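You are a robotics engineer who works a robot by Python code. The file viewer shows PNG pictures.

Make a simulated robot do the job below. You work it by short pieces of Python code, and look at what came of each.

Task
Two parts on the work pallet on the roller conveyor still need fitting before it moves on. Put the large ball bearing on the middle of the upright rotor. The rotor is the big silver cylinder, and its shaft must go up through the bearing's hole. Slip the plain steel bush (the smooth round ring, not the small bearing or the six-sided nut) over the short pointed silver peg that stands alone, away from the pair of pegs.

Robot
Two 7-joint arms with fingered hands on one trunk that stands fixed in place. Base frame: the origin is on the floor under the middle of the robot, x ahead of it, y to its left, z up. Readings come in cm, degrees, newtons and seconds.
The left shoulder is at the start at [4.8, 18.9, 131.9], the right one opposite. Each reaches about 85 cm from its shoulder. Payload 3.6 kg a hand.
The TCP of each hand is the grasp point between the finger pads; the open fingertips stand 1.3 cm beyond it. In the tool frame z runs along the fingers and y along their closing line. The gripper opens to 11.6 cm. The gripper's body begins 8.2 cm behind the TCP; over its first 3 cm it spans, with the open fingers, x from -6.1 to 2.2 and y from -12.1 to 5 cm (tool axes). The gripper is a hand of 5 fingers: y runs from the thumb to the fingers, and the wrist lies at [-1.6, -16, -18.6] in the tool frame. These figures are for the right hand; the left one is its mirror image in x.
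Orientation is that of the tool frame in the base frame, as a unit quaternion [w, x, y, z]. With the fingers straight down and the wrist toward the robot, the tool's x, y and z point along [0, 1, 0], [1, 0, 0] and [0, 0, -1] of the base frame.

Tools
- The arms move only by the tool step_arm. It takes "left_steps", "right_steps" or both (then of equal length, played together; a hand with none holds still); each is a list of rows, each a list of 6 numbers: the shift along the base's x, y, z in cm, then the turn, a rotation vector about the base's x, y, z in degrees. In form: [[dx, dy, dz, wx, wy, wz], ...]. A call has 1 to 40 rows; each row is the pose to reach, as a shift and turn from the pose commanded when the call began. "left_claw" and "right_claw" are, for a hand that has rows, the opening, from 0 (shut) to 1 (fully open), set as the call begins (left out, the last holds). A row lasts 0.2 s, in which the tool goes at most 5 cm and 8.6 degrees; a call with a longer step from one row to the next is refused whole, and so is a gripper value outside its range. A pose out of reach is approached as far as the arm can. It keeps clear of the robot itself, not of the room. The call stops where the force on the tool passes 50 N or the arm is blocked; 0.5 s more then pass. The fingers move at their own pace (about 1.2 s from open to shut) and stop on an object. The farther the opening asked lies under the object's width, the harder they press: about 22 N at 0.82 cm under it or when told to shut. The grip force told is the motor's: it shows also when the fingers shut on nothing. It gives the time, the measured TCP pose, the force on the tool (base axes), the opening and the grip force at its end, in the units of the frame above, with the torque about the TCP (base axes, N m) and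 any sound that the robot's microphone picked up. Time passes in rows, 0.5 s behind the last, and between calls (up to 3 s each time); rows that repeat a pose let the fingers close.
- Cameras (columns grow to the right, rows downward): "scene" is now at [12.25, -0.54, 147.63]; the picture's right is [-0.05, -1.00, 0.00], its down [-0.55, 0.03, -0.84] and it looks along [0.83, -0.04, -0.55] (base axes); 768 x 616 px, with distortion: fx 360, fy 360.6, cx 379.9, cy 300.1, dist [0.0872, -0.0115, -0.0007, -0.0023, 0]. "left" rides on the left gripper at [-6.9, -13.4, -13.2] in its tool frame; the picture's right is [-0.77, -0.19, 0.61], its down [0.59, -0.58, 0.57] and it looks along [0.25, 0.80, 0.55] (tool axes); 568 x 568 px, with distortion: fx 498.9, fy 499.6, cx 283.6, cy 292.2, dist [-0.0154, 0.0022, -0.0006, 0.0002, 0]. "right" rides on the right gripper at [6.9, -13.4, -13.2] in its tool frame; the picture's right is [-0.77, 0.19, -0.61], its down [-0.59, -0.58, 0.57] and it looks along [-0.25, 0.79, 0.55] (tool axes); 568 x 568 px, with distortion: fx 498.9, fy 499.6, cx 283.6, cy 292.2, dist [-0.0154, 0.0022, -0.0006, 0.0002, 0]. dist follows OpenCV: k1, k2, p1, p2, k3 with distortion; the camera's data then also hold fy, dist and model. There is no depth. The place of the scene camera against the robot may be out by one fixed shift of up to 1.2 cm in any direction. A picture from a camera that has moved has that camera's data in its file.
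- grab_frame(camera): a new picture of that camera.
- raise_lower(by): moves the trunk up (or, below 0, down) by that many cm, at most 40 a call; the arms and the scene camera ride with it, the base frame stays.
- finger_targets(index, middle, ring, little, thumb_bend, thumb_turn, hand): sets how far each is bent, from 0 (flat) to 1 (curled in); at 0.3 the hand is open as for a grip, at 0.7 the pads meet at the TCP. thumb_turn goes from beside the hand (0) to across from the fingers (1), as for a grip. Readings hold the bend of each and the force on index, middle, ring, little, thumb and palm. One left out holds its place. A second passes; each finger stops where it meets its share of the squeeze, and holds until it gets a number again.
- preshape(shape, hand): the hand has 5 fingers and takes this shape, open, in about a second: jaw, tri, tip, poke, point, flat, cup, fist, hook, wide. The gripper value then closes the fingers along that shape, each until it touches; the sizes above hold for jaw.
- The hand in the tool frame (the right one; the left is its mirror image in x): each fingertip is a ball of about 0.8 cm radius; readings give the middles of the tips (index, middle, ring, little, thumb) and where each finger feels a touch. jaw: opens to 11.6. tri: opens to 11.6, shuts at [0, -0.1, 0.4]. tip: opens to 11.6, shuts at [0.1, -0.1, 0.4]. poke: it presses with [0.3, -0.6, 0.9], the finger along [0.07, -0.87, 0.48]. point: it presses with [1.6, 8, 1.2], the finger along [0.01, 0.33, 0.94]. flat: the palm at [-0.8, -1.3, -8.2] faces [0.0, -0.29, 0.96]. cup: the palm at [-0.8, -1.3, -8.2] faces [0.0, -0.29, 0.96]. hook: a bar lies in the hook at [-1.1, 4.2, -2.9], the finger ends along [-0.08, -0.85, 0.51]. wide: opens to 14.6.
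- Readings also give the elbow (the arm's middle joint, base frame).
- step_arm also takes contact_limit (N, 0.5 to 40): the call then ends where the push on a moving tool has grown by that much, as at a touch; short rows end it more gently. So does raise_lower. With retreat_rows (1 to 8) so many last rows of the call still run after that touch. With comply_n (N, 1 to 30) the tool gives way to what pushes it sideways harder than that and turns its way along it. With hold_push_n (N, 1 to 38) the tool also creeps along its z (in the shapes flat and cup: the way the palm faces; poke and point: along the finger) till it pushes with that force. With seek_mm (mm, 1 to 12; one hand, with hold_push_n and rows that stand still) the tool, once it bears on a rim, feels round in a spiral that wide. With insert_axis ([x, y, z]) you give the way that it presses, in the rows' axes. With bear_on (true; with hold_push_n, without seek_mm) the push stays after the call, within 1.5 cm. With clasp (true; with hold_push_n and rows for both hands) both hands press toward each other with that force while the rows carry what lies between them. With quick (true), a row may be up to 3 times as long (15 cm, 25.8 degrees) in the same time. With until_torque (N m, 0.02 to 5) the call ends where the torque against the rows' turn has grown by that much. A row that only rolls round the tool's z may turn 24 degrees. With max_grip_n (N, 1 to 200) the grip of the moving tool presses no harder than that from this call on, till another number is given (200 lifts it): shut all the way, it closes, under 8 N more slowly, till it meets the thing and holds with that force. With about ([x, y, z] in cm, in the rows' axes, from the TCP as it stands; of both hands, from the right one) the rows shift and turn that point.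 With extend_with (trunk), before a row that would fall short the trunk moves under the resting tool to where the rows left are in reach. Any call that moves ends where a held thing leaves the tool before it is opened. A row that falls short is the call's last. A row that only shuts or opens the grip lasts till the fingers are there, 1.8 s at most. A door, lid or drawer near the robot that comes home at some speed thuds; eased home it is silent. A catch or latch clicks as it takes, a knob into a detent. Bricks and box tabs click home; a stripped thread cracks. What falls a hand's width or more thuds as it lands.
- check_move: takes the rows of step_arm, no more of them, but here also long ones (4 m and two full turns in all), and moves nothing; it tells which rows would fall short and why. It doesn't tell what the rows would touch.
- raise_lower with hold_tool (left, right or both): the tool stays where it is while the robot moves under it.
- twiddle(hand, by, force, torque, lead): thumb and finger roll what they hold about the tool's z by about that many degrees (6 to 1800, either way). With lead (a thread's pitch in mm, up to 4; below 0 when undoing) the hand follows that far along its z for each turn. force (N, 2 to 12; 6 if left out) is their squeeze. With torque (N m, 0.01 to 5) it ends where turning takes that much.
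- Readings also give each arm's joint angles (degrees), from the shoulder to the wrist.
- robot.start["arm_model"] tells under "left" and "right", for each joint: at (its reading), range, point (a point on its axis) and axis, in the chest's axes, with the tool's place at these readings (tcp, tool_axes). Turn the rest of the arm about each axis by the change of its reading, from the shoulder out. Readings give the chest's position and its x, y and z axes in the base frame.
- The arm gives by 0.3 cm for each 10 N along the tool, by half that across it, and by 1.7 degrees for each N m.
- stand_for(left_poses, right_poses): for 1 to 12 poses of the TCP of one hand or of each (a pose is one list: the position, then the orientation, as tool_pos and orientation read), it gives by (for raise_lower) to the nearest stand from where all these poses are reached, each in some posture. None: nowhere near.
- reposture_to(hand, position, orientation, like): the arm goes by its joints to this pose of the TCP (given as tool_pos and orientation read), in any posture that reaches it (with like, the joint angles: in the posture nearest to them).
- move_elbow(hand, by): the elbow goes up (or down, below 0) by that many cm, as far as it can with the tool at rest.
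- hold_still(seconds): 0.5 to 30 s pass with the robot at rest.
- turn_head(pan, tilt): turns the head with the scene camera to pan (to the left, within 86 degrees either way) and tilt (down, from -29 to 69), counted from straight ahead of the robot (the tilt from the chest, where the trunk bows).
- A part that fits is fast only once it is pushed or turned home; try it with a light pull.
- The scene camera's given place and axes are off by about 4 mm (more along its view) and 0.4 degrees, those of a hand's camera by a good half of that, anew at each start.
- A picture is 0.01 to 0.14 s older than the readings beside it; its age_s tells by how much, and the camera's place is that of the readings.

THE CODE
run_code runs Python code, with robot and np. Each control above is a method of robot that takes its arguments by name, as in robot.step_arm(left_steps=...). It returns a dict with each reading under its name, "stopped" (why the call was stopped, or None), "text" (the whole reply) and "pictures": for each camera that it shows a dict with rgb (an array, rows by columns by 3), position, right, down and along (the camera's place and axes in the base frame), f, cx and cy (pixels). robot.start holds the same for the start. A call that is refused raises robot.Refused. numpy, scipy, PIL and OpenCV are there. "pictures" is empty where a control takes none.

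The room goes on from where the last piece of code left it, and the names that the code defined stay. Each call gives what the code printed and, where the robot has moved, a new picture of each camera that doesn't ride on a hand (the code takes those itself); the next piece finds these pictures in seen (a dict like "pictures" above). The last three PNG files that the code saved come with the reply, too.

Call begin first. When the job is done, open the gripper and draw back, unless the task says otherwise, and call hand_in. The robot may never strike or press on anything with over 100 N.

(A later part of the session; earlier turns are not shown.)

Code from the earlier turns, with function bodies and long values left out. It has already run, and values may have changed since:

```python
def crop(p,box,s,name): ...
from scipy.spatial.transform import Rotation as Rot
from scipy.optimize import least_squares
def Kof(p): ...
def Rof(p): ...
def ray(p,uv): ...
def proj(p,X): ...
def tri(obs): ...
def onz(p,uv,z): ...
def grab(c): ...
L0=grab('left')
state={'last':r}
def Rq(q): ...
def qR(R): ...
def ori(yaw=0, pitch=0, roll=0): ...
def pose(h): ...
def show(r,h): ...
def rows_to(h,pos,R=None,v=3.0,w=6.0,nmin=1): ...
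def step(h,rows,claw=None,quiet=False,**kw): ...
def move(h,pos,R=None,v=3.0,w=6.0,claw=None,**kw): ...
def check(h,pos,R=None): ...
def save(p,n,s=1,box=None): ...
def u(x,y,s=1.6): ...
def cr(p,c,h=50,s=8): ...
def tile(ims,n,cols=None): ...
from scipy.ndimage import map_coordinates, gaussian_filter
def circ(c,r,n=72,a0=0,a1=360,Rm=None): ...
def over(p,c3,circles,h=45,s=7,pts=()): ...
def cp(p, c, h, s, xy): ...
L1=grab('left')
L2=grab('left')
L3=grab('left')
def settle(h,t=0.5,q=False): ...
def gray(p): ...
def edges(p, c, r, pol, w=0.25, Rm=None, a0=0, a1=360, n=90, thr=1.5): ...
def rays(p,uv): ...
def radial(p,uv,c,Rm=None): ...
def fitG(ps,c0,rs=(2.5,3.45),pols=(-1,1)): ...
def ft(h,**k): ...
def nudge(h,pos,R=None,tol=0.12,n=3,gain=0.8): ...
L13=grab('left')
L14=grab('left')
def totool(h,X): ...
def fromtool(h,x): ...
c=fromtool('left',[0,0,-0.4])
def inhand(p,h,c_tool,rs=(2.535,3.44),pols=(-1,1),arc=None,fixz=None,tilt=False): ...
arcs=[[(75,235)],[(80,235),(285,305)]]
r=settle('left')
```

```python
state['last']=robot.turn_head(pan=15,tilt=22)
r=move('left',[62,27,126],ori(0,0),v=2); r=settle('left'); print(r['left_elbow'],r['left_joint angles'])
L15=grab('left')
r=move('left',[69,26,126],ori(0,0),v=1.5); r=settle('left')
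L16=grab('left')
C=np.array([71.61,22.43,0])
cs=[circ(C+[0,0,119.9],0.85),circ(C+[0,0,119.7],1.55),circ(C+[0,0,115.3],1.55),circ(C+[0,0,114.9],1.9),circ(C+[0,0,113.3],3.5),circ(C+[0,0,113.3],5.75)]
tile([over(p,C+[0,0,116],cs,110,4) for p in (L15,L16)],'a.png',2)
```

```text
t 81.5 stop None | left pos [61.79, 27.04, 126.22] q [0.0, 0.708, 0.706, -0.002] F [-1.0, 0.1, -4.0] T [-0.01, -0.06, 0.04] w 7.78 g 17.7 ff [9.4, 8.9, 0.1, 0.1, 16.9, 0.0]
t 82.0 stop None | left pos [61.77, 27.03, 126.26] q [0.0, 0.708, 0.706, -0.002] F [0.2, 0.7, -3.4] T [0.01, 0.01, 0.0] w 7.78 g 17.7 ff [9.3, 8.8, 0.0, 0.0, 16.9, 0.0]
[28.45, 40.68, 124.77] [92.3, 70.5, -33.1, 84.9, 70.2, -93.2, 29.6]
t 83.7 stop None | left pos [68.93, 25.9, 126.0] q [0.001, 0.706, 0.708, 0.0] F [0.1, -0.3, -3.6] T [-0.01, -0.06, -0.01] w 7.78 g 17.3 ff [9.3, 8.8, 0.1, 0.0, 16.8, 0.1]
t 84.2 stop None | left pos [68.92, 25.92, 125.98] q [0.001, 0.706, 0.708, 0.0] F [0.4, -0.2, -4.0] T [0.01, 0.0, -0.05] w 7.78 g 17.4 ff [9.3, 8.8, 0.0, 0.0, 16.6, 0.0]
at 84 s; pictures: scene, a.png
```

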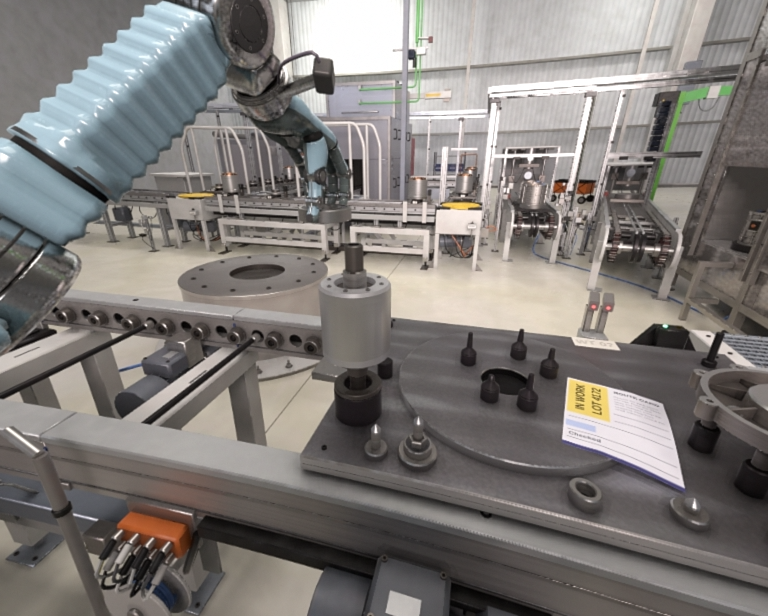

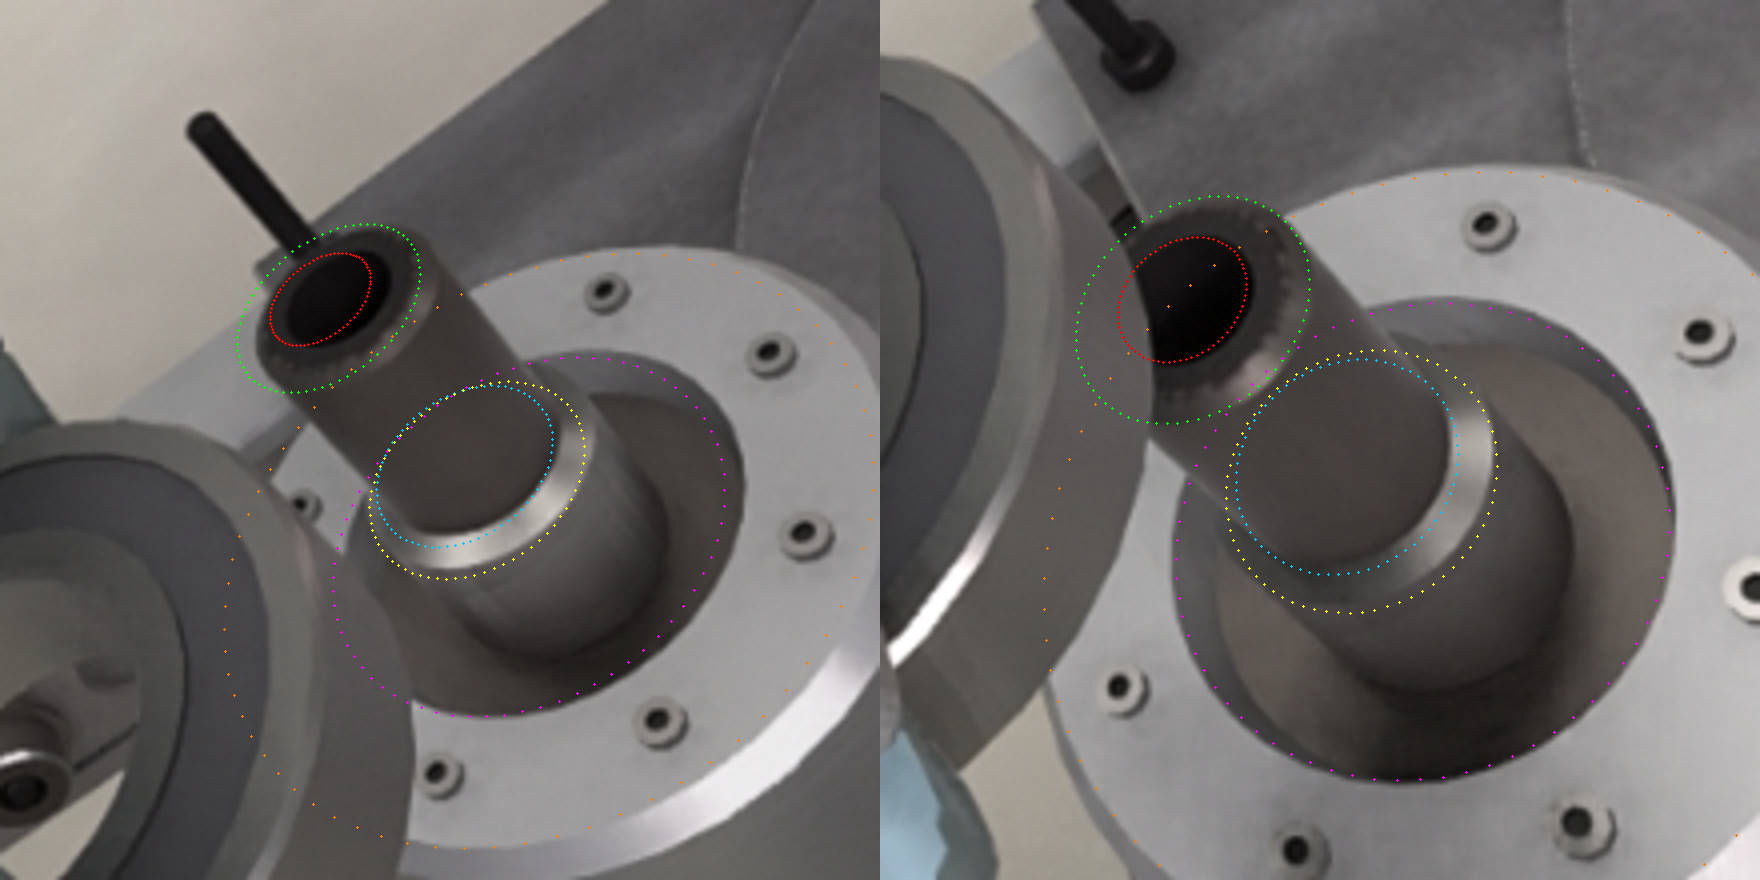

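```python
def dark(p,uv,rad=5):
    g=gaussian_filter(p['rgb'].astype(float).mean(2),0.8)
    x,y=int(round(uv[0])),int(round(uv[1]))
    if min(x,y)<rad+8 or max(x,y)>g.shape[0]-rad-9: return None
    dog=gaussian_filter(g,3)-g
    w=dog[y-rad:y+rad+1,x-rad:x+rad+1]; j,i=np.unravel_index(np.argmax(w),w.shape)
    if w.max()<18: return None
    x+=i-rad;y+=j-rad
    w=dog[y-3:y+4,x-3:x+4]; w=np.clip(w-0.4*w.max(),0,None)
    yy,xx=np.mgrid[-3:4,-3:4]
    return np.array([x+(w*xx).sum()/w.sum(),y+(w*yy).sum()/w.sum()])
c16=proj(L16,C+[0,0,116])[0]
pts=[cp(L16,c16,110,4,(a-880,b)) for a,b in [(1487,222),(1701,332),(1753,587),(1577,822),(1296,850),(1119,687)]]
for q in pts:
    X=onz(L16,q,113.55)-C; print(np.hypot(*X[:2]),np.degrees(np.arctan2(X[1],X[0])))
```

```text
4.746753168345746 -45.15289810527404
4.730924577026622 -89.95074254573797
4.654883829168731 -134.75195458360346
4.679514049768033 -179.80922651729733
4.6664485911161435 134.9693356312422
4.680307782491278 89.85168737186268
at 84 s; pictures: none, as the robot has not moved
```

```python
def screws(c,r=4.7): return circ(c,r,8)
def fitrot(p,c0,r=4.7,fixz=None,use=None):
    c=np.array(c0,float)
    ob=[(k,dark(p,q,7)) for k,q in enumerate(proj(p,screws(c,r))) if use is None or k in use]
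    ob=[(k,q) for k,q in ob if q is not None]
    for it in range(3):
        def res(x): return (proj(p,screws([x[0],x[1],x[2] if fixz is None else fixz],r)[[k for k,_ in ob]])-np.array([q for _,q in ob])).ravel()
        f=least_squares(res,c,loss='soft_l1',f_scale=0.3); c=f.x
        e=np.linalg.norm(f.fun.reshape(-1,2),axis=1)
        if e.max()>1.5 and len(ob)>2: ob=[o for o,x in zip(ob,e) if x<e.max()]
        else: break
    if fixz is not None: c[2]=fixz
    return c,[k for k,_ in ob],e.round(2)
for p in (L0,L1,L2,L3,L15,L16): print(*fitrot(p,C+[0,0,113.55]), fitrot(p,C+[0,0,113.55],fixz=113.6)[0])
r=move('left',[71.7,22.5,123.2],ori(0,0),v=0.7); r=settle('left')
L17=grab('left'); save(L17,'l.png',1.6)
print(*fitrot(L17,C+[0,0,113.55]), fitrot(L17,C+[0,0,113.55],fixz=113.6)[0])
bt,_,_,_=o_=inhand(L17,'left',[-0.1,-0.13,-0.2],arc=arcs); print(o_, fromtool('left',bt))
S=robot.grab_frame(camera='scene')['pictures']['scene']; save(S,'a.png',6,(290,180,420,320))
```

```text
[ 71.64  22.44 113.55] [1, 2, 3, 4, 5, 6, 7] [0.1  0.16 0.15 0.06 0.11 0.06 0.12] [ 71.59  22.44 113.6 ]
[ 71.57  22.49 113.72] [1, 2, 3, 4, 5, 6, 7] [0.25 0.23 0.09 0.17 0.11 0.08 0.14] [ 71.71  22.5  113.6 ]
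[ 71.63  22.37 113.68] [1, 2, 3, 4, 5, 6, 7] [0.1  0.04 0.14 0.09 0.07 0.07 0.14] [ 71.66  22.37 113.6 ]
[ 71.54  22.53 113.64] [0, 2, 3, 4, 5, 6, 7] [0.02 0.05 0.08 0.09 0.13 0.06 0.05] [ 71.57  22.55 113.6 ]
[ 71.58  22.21 113.47] [1, 3, 4, 5, 6, 7] [0.63 0.11 0.18 0.07 0.06 0.11] [ 71.48  22.21 113.6 ]
[ 71.66  22.42 113.54] [2, 3, 4, 5, 6, 7] [0.07 0.32 0.54 0.19 0.15 0.08] [ 71.63  22.42 113.6 ]
t 86.3 stop None | left pos [71.72, 22.45, 123.08] q [0.0, 0.709, 0.705, 0.0] F [0.2, -1.2, -3.6] T [-0.02, 0.0, 0.0] w 7.77 g 17.2 ff [9.1, 8.7, 0.0, 0.0, 16.6, 0.1]
t 86.8 stop None | left pos [71.73, 22.45, 123.1] q [0.0, 0.709, 0.705, 0.0] F [-0.3, -0.3, -4.3] T [0.0, 0.02, -0.04] w 7.77 g 17.1 ff [9.3, 8.7, 0.0, 0.0, 16.7, 0.0]
[ 71.78  22.36 113.49] [5, 6, 7] [0.26 0.57 0.11] [ 71.71  22.34 113.6 ]
(array([-0.18, -0.23, -0.29]), array([0., 0.]), np.float64(0.005422341521851504), [53, 54]) [ 71.5   22.27 123.39]
at 87 s; pictures: scene, l.png, a.png
```

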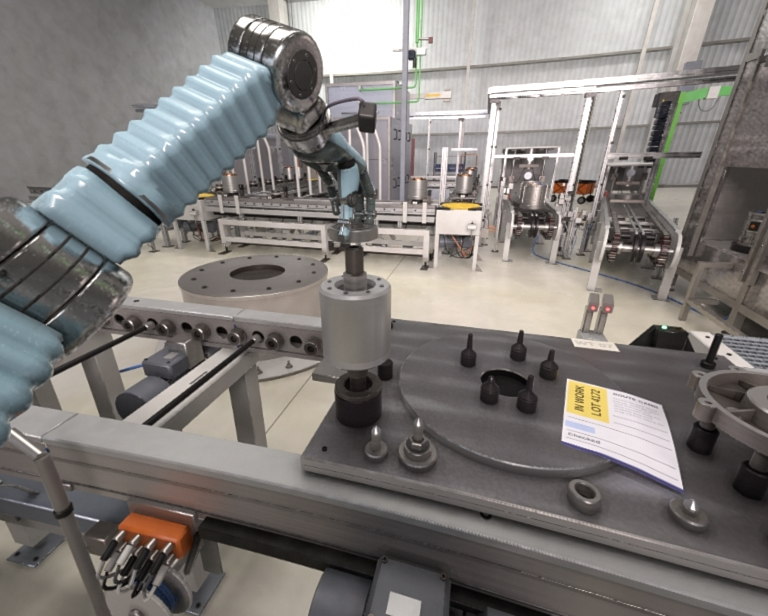

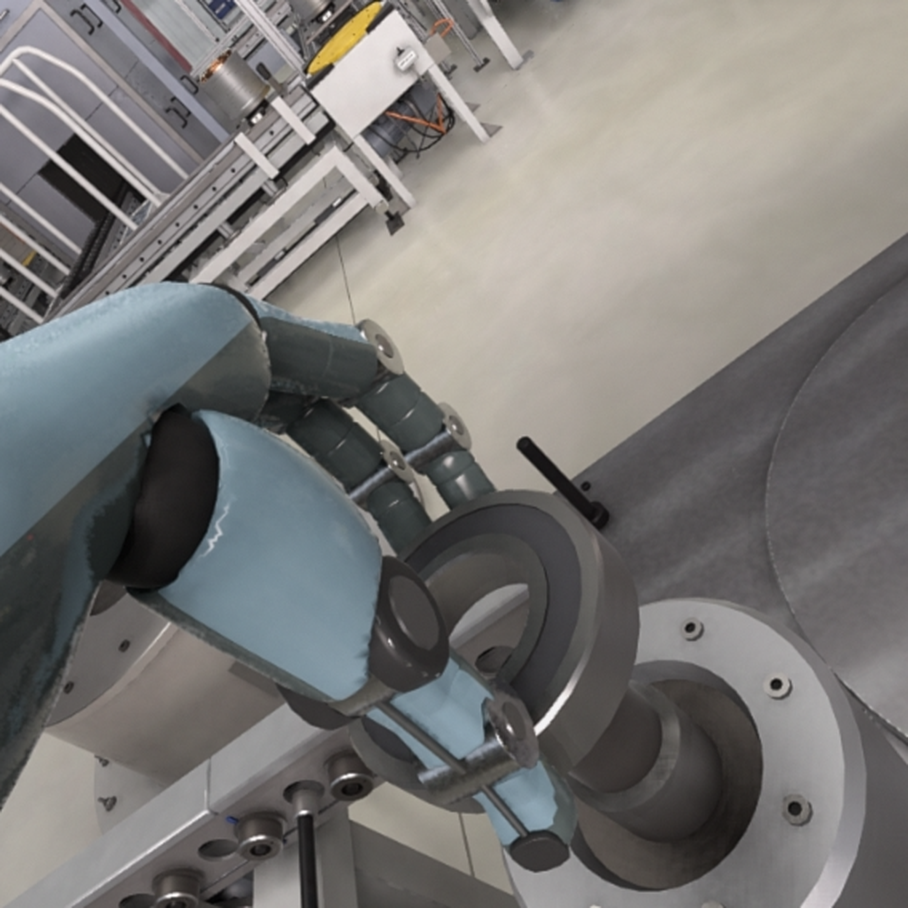

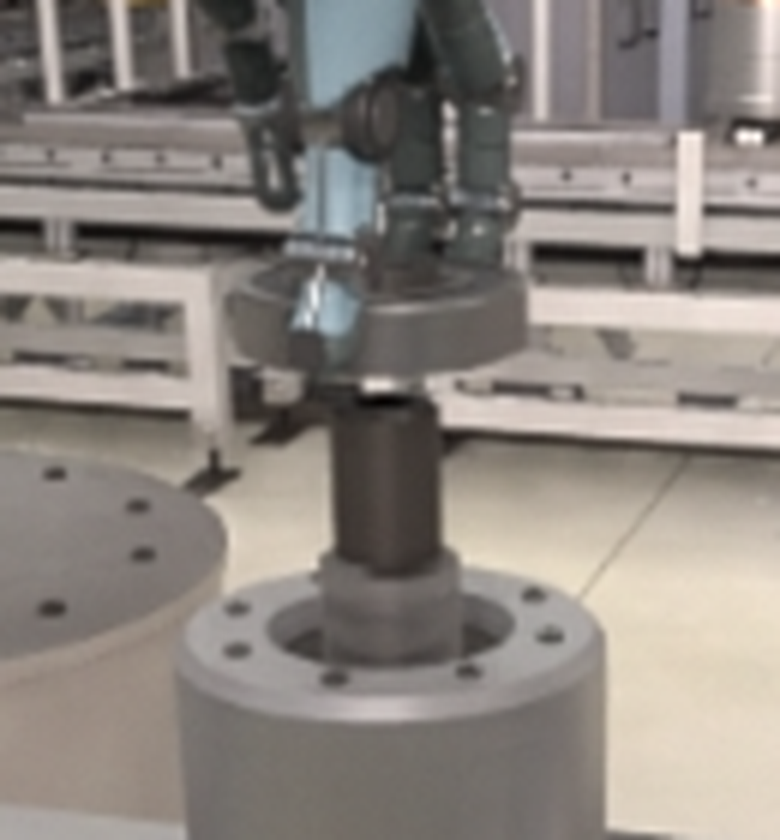

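```python
rows=[[0.15,0.05,-0.3*(i+1),0,0,0] for i in range(17)]
r=step('left',rows,contact_limit=3); r=settle('left'); print(r['left_mean force'],r.get('left_touch'))
def rel():
    p=grab('left'); save(p,'l.png',1.6)
    o=fitrot(p,C+[0,0,113.55]); print('rotor',*o, fitrot(p,C+[0,0,113.55],fixz=113.6)[0])
    o_=inhand(p,'left',[-0.15,-0.2,-0.25],arc=arcs); print('bearing',o_, fromtool('left',o_[0]))
    print('tilt',inhand(p,'left',[-0.15,-0.2,-0.25],arc=arcs,tilt=True))
    return p
L18=rel()
S=robot.grab_frame(camera='scene')['pictures']['scene']; save(S,'a.png',6,(290,180,420,320))
```

```text
t 90.5 stop None | left pos [72.06, 22.54, 118.02] q [0.0, 0.709, 0.705, 0.0] F [-1.1, -2.3, -3.8] T [-0.02, 0.05, 0.0] w 7.74 g 17.6 ff [9.1, 8.3, 0.0, 0.0, 17.8, 0.1]
t 91.0 stop None | left pos [72.06, 22.55, 118.01] q [0.0, 0.709, 0.705, 0.0] F [-2.7, -2.0, -3.0] T [0.02, -0.02, 0.0] w 7.74 g 17.2 ff [9.1, 8.4, 0.0, 0.0, 17.8, 0.1]
[-1.86, -1.78, -3.39] [[-1.17, 3.68, 0.67], [0.79, 3.86, 0.63], None, None, [-0.38, -4.09, -0.02]]
rotor [ 71.36  22.37 113.83] [3, 4, 6, 7] [1.71 0.44 1.37 0.74 1.27] [ 71.47  22.47 113.6 ]
bearing (array([-0.1 , -0.48, -0.33]), array([0., 0.]), np.float64(0.007002587558343265), [44, 56]) [ 71.58  22.45 118.34]
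tilt (array([-0.12, -0.51, -0.35]), array([ 0.06, -0.78]), np.float64(0.005344256722537022), [44, 56])
at 91 s; pictures: scene, l.png, a.png
```

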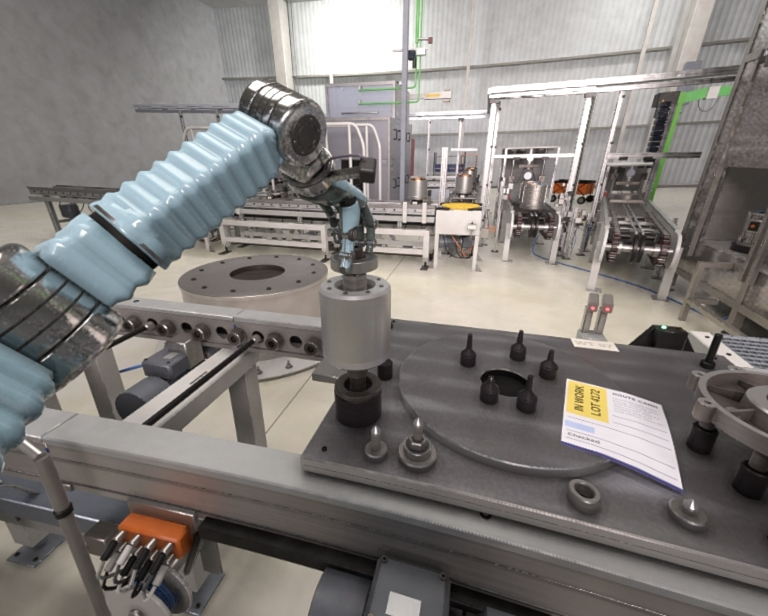

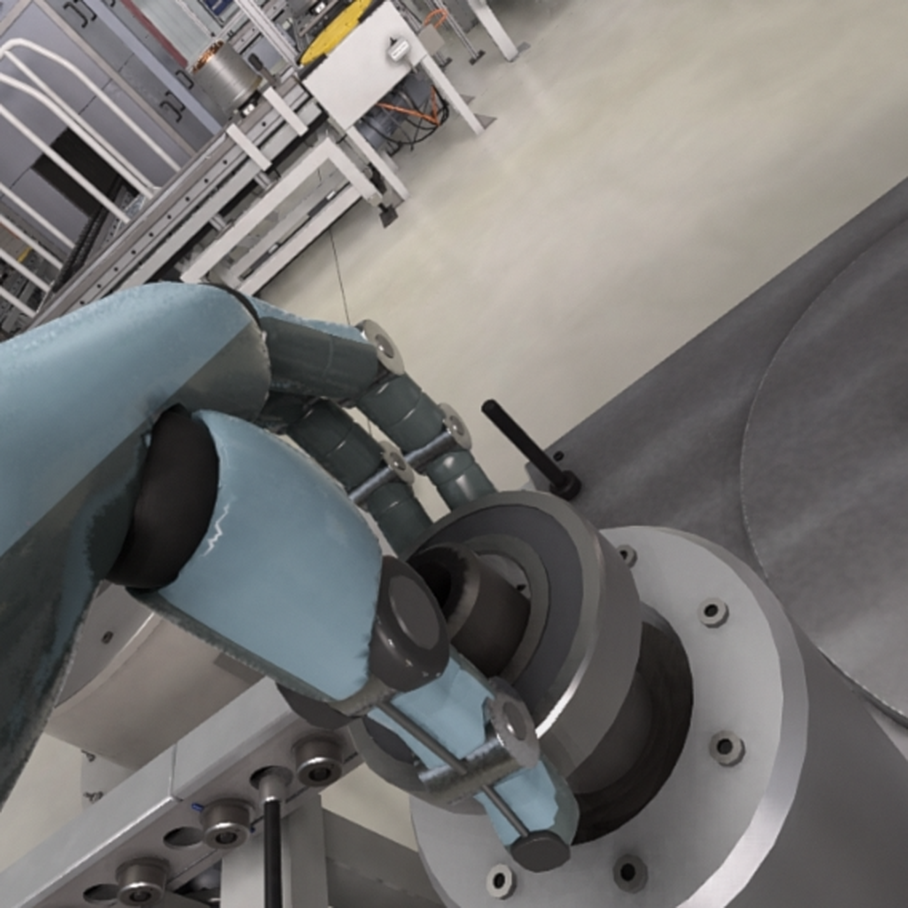

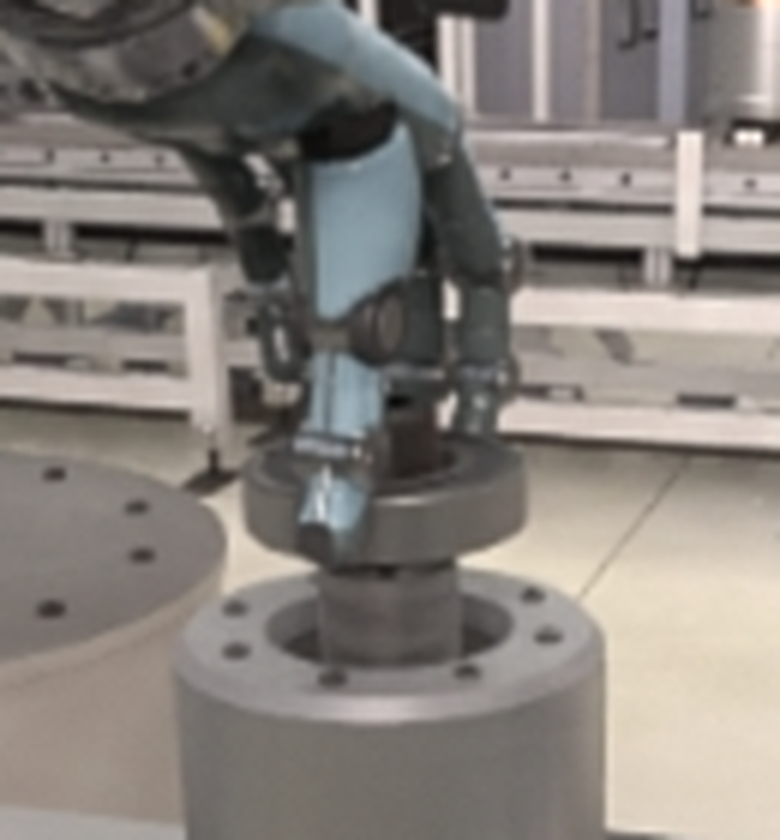

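```python
r=step('left',[[-0.1,-0.06,0,0,0,0],[-0.2,-0.12,0,0,0,0]]); r=settle('left',1.0); print(r['left_mean force'])
rows=[[0,0,-0.2*(i+1),0,0,0] for i in range(11)]
r=step('left',rows,contact_limit=4); r=settle('left'); print(r['left_mean force'],r.get('left_touch'))
L19=rel()
S=robot.grab_frame(camera='scene')['pictures']['scene']; save(S,'a.png',6,(290,180,420,320))
```

```text
t 91.6 stop None | left pos [71.89, 22.46, 118.1] q [0.0, 0.709, 0.705, 0.0] F [0.3, -0.7, -3.7] T [0.01, 0.02, 0.02] w 7.74 g 17.6 ff [9.3, 8.7, 0.0, 0.0, 16.6, 0.0]
t 92.6 stop None | left pos [71.89, 22.44, 118.1] q [0.0, 0.709, 0.705, 0.0] F [0.5, 0.1, -5.0] T [0.0, 0.05, -0.01] w 7.74 g 17.6 ff [9.3, 8.8, 0.0, 0.1, 16.5, 0.1]
[-0.28, 0.08, -3.53]
t 95.1 stop None | left pos [71.9, 22.46, 115.82] q [0.0, 0.709, 0.705, 0.0] F [-0.1, 0.3, -4.1] T [0.01, 0.02, -0.02] w 7.74 g 17.1 ff [9.2, 8.8, 0.1, 0.1, 16.6, 0.0]
t 95.6 stop None | left pos [71.89, 22.47, 115.84] q [0.0, 0.709, 0.705, 0.0] F [-0.1, -0.6, -2.8] T [0.01, 0.0, 0.02] w 7.74 g 17.2 ff [9.2, 8.8, 0.0, 0.0, 16.6, 0.0]
[-0.09, -0.15, -3.92] [[-1.1, 3.74, 0.72], [0.84, 3.81, 0.64], None, None, [-0.26, -4.02, 0.03]]
rotor [ 71.41  22.42 113.73] [3, 6] [0.07 1.13 2.27] [ 71.54  22.48 113.6 ]
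bearing (array([-0.08, -0.5 , -0.3 ]), array([0., 0.]), np.float64(0.005873118537872202), [43, 50]) [ 71.39  22.39 116.14]
tilt (array([-0.09, -0.52, -0.3 ]), array([ 0.11, -0.49]), np.float64(0.00481770142015181), [43, 50])
at 96 s; pictures: scene, l.png, a.png
```

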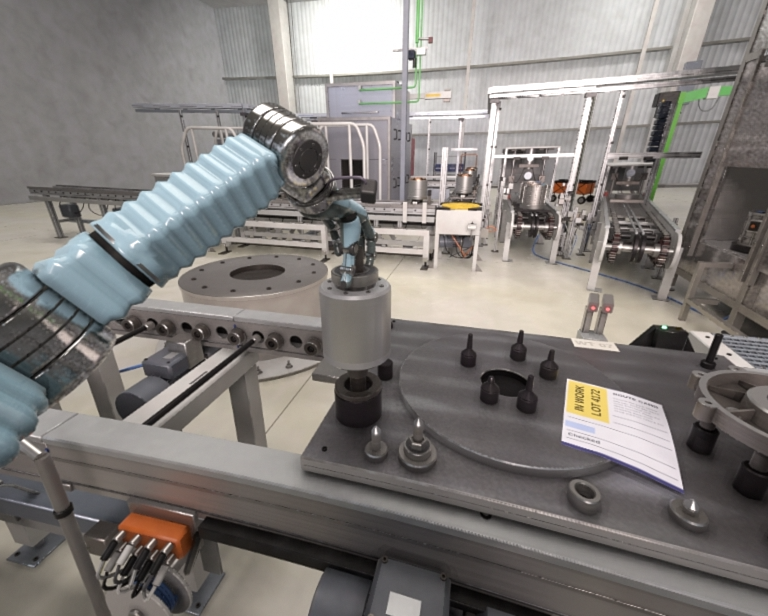

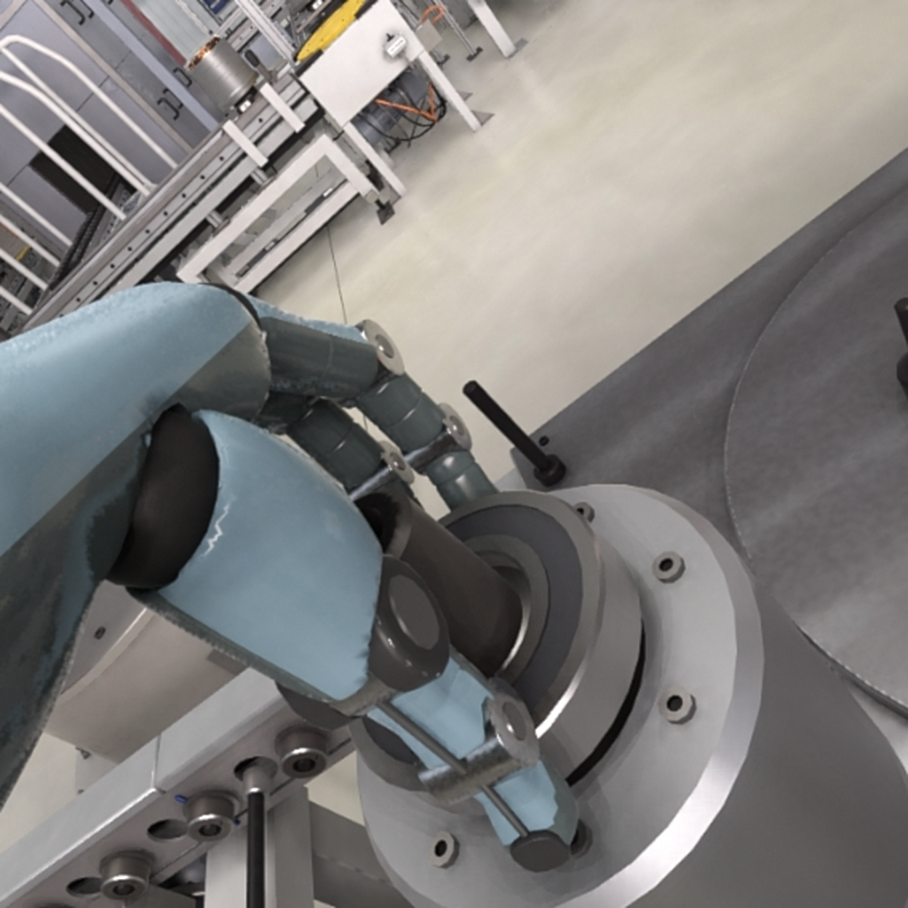

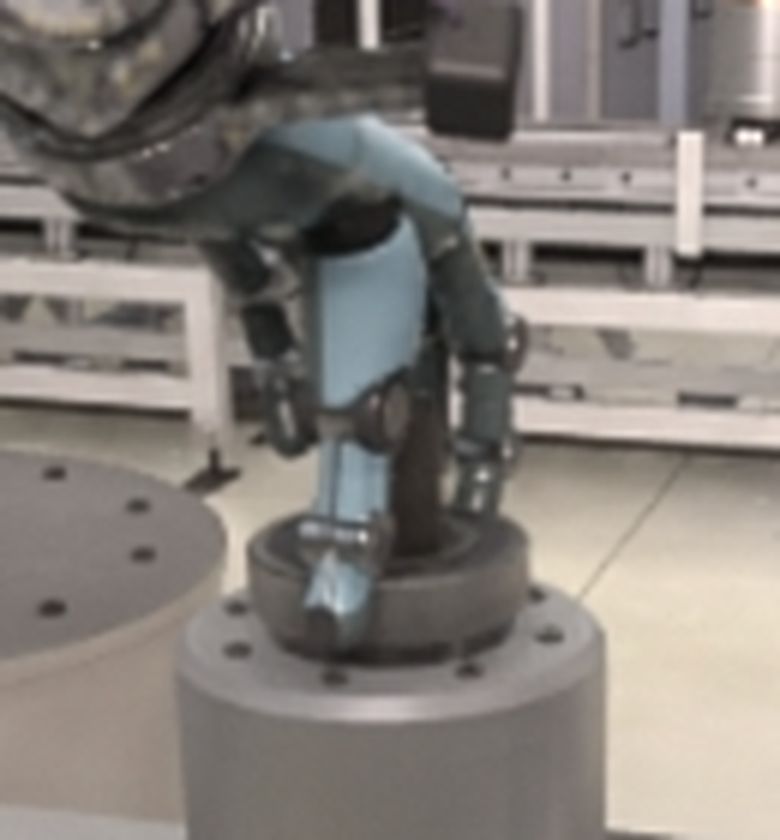

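```python
rows=[[0,0,-0.1*(i+1),0,0,0] for i in range(18)]
r=step('left',rows,contact_limit=4); r=settle('left',1.0); print(r['left_mean force'],r.get('left_touch'),r['left_fingertips'])
L20=grab('left'); save(L20,'l.png',1.6)
S=robot.grab_frame(camera='scene')['pictures']['scene']; save(S,'a.png',6,(290,180,420,320))
```

```text
t 98.2 stop stopped in row 10 (left hand): the force on the tool changed by as much as was asked; the commanded pose now lies on the row's line, as far along as the tool got | left pos [71.72, 22.4, 115.02] q [-0.001, 0.709, 0.705, -0.001] F [-1.1, 0.2, -0.6] T [0.01, 0.06, -0.01] w 7.74 g 18.1 ff [9.0, 8.9, 0.1, 0.0, 17.9, 0.0]
t 99.2 stop None | left pos [71.7, 22.37, 115.03] q [-0.001, 0.709, 0.705, -0.001] F [0.0, 0.7, -0.8] T [-0.01, 0.07, 0.03] w 7.74 g 17.6 ff [9.2, 9.3, 0.0, 0.0, 17.2, 0.1]
[-0.32, 0.45, -1.16] [[-1.08, 3.73, 0.68], [0.83, 3.79, 0.63], None, None, [-0.31, -4.14, -0.02]] [[-1.27, 4.17, 0.69], [0.92, 4.32, 0.55], [2.83, 5.16, -0.06], [4.39, 4.08, -1.49], [-0.14, -5.05, 0.68]]
at 99 s; pictures: scene, l.png, a.png
```

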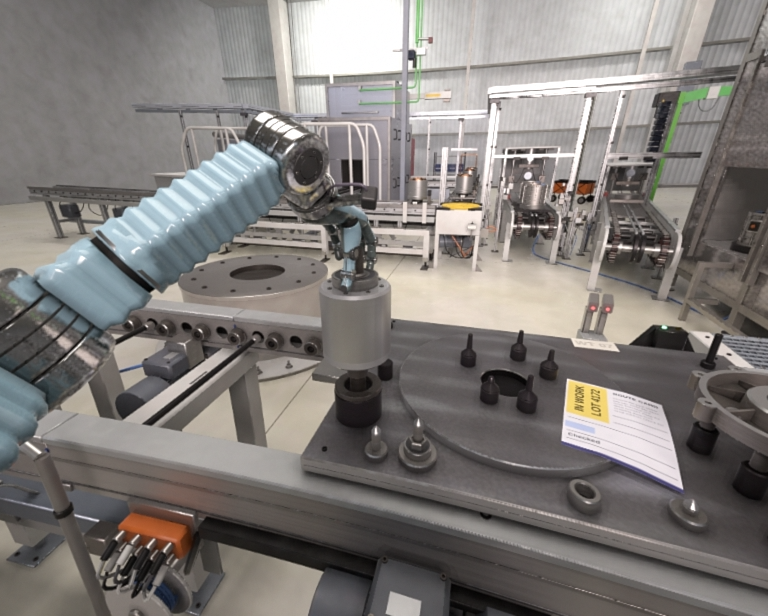

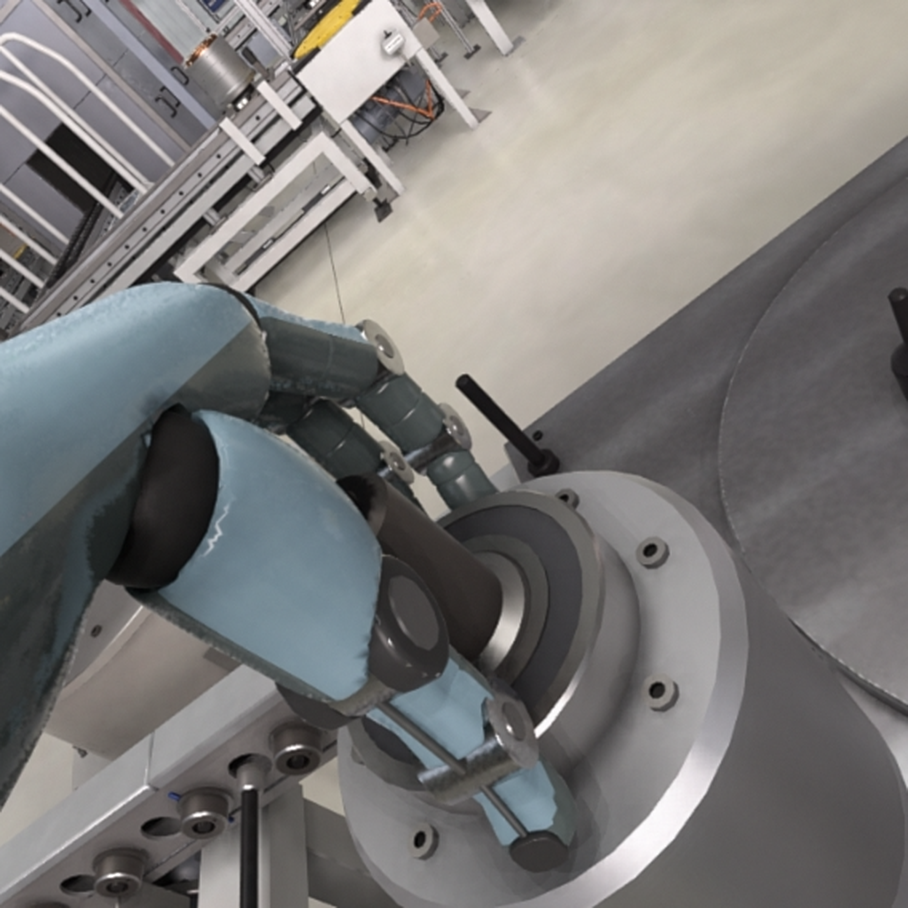

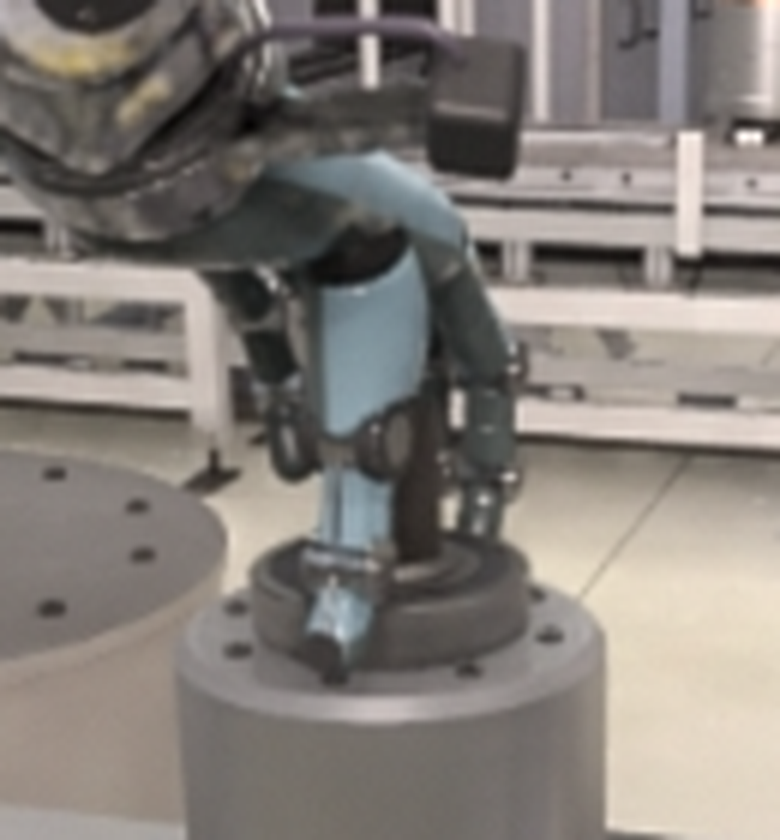

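```python
r=ft('left',index=0.32,middle=0.32,thumb_bend=0.3)
r=settle('left',1.0); print(r['left_fingertips'],r.get('left_touch'))
if r['left_gripper_width']>9.3:
    r=step('left',[[0,0,z,0,0,0] for z in (0.4,1,2,3,4,5,6,7,8,9,10,11)],contact_limit=5)
    r=move('left',[61,27,127],ori(0,0),v=2); r=settle('left')
    L21=grab('left'); save(L21,'l.png',1.6)
    S=robot.grab_frame(camera='scene')['pictures']['scene']; save(S,'a.png',6,(290,200,420,340))
```

```text
t 101.1 stop None | left pos [71.74, 22.43, 114.99] q [0.0, 0.709, 0.705, 0.0] F [0.2, 0.2, 0.5] T [-0.01, 0.02, -0.04] w 11.54 g 0.1 ff [0.0, 0.0, 0.0, 0.0, 0.0, 0.0]
[0.32, 0.32, 0.4, 0.5, 0.36, 0.98] [[-1.02, 6.23, 0.62], [1.05, 6.2, 0.49], [2.83, 5.16, -0.06], [4.39, 4.08, -1.49], [-0.03, -6.81, 0.44]]
t 102.1 stop None | left pos [71.74, 22.44, 114.99] q [0.0, 0.709, 0.705, 0.0] F [-0.1, -0.2, 0.0] T [0.03, 0.0, 0.0] w 11.96 g 0.1 ff [0.1, 0.1, 0.0, 0.0, 0.1, 0.0]
[[-1.02, 6.23, 0.62], [1.05, 6.2, 0.49], [2.83, 5.16, -0.06], [4.39, 4.08, -1.49], [0.07, -7.19, 0.2]] None
t 107.0 stop None | left pos [71.64, 22.51, 126.01] q [0.0, 0.709, 0.705, 0.0] F [0.3, 0.9, 0.5] T [-0.02, 0.01, 0.01] w 11.96 g 0.0 ff [0.0, 0.0, 0.0, 0.0, 0.1, 0.0]
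t 108.8 stop None | left pos [61.1, 27.02, 127.06] q [0.0, 0.705, 0.709, -0.001] F [0.6, 0.5, -0.2] T [0.02, 0.01, 0.02] w 11.96 g 0.1 ff [0.1, 0.0, 0.0, 0.0, 0.0, 0.0]
t 109.3 stop None | left pos [60.97, 26.99, 127.06] q [-0.001, 0.706, 0.708, -0.001] F [-0.5, 0.8, 0.2] T [0.03, 0.04, -0.02] w 11.96 g 0.1 ff [0.0, 0.1, 0.0, 0.1, 0.1, 0.0]
at 109 s; pictures: scene, l.png, a.png
```

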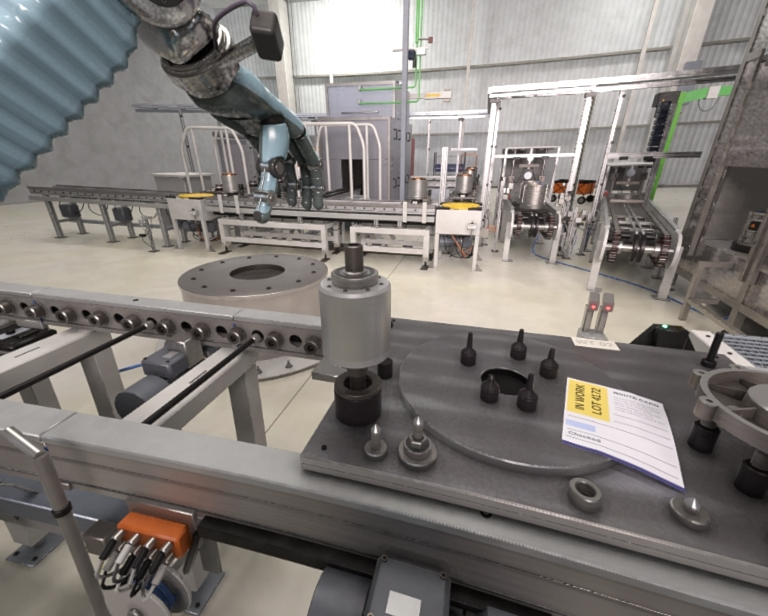

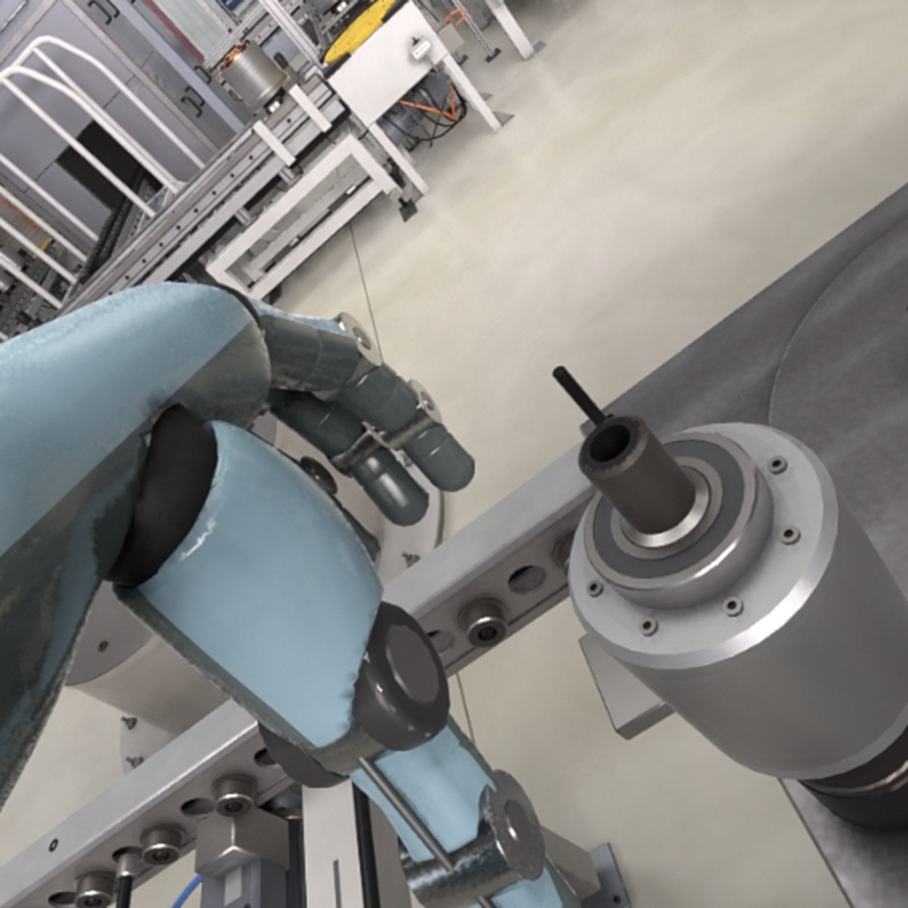

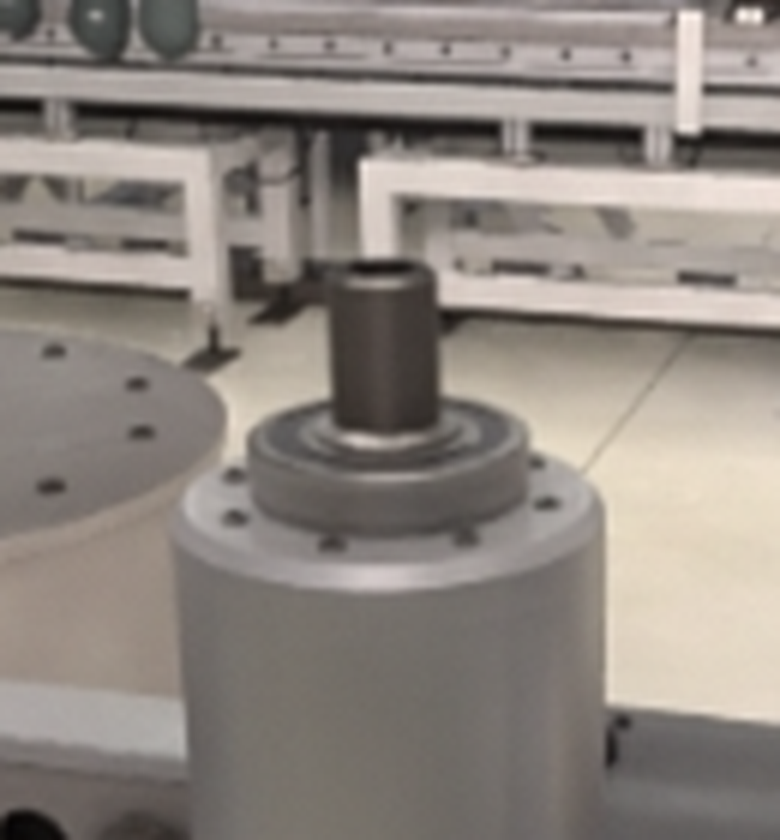

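```python
r=move('left',[52,28,127],ori(0,0),v=2,claw=1.0)
state['last']=robot.turn_head(pan=-20,tilt=40)
S3=robot.grab_frame(camera='scene')['pictures']['scene']
r=move('right',[52,-32,116],ori(0,15),v=2); r=settle('right'); print(r['right_elbow'],r['right_joint angles'])
R5=grab('right')
r=move('right',[57,-42,118],ori(0,15),v=2); r=settle('right'); print(r['right_elbow'],r['right_joint angles'])
R6=grab('right')
save(R5,'r1.png',1.6); save(R6,'r2.png',1.6); save(S3,'a.png',3,(280,180,640,380))
```

```text
t 110.7 stop None | left pos [52.19, 27.84, 126.78] q [0.002, 0.709, 0.706, 0.002] F [-0.1, 0.8, -1.3] T [0.05, 0.0, -0.01] w 11.59 g 0.0 ff [0.0, 0.0, 0.0, 0.0, 0.0, 0.0]
t 113.3 stop None | right pos [52.1, -31.88, 116.05] q [-0.096, 0.7, 0.701, -0.094] F [-0.5, 0.5, 0.6] T [0.0, -0.01, 0.02] w 11.6 g 0.1 ff [0.0, 0.0, 0.1, 0.1, 0.1, 0.0]
t 113.8 stop None | right pos [52.11, -31.9, 116.03] q [-0.094, 0.701, 0.701, -0.093] F [-0.2, 0.1, 0.2] T [0.0, 0.01, 0.01] w 11.6 g 0.0 ff [0.0, 0.1, 0.0, 0.0, 0.1, 0.1]
[22.51, -46.09, 120.32] [69.3, 81.8, -19.6, 100.3, 82.3, -99.8, 32.1]
t 115.4 stop None | right pos [56.87, -41.87, 118.0] q [-0.093, 0.701, 0.701, -0.091] F [0.8, -0.3, -0.6] T [-0.01, 0.02, 0.0] w 11.6 g 0.1 ff [0.1, 0.1, 0.1, 0.0, 0.0, 0.0]
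t 115.9 stop None | right pos [56.87, -41.86, 117.99] q [-0.092, 0.702, 0.701, -0.091] F [0.4, 0.1, -0.5] T [-0.03, 0.0, -0.01] w 11.6 g 0.0 ff [0.0, 0.0, 0.0, 0.0, 0.0, 0.0]
[24.0, -44.61, 121.32] [75.9, 79.4, -22.6, 73.6, 77.1, -98.2, 8.5]
at 116 s; pictures: scene, r1.png, r2.png, a.png
```

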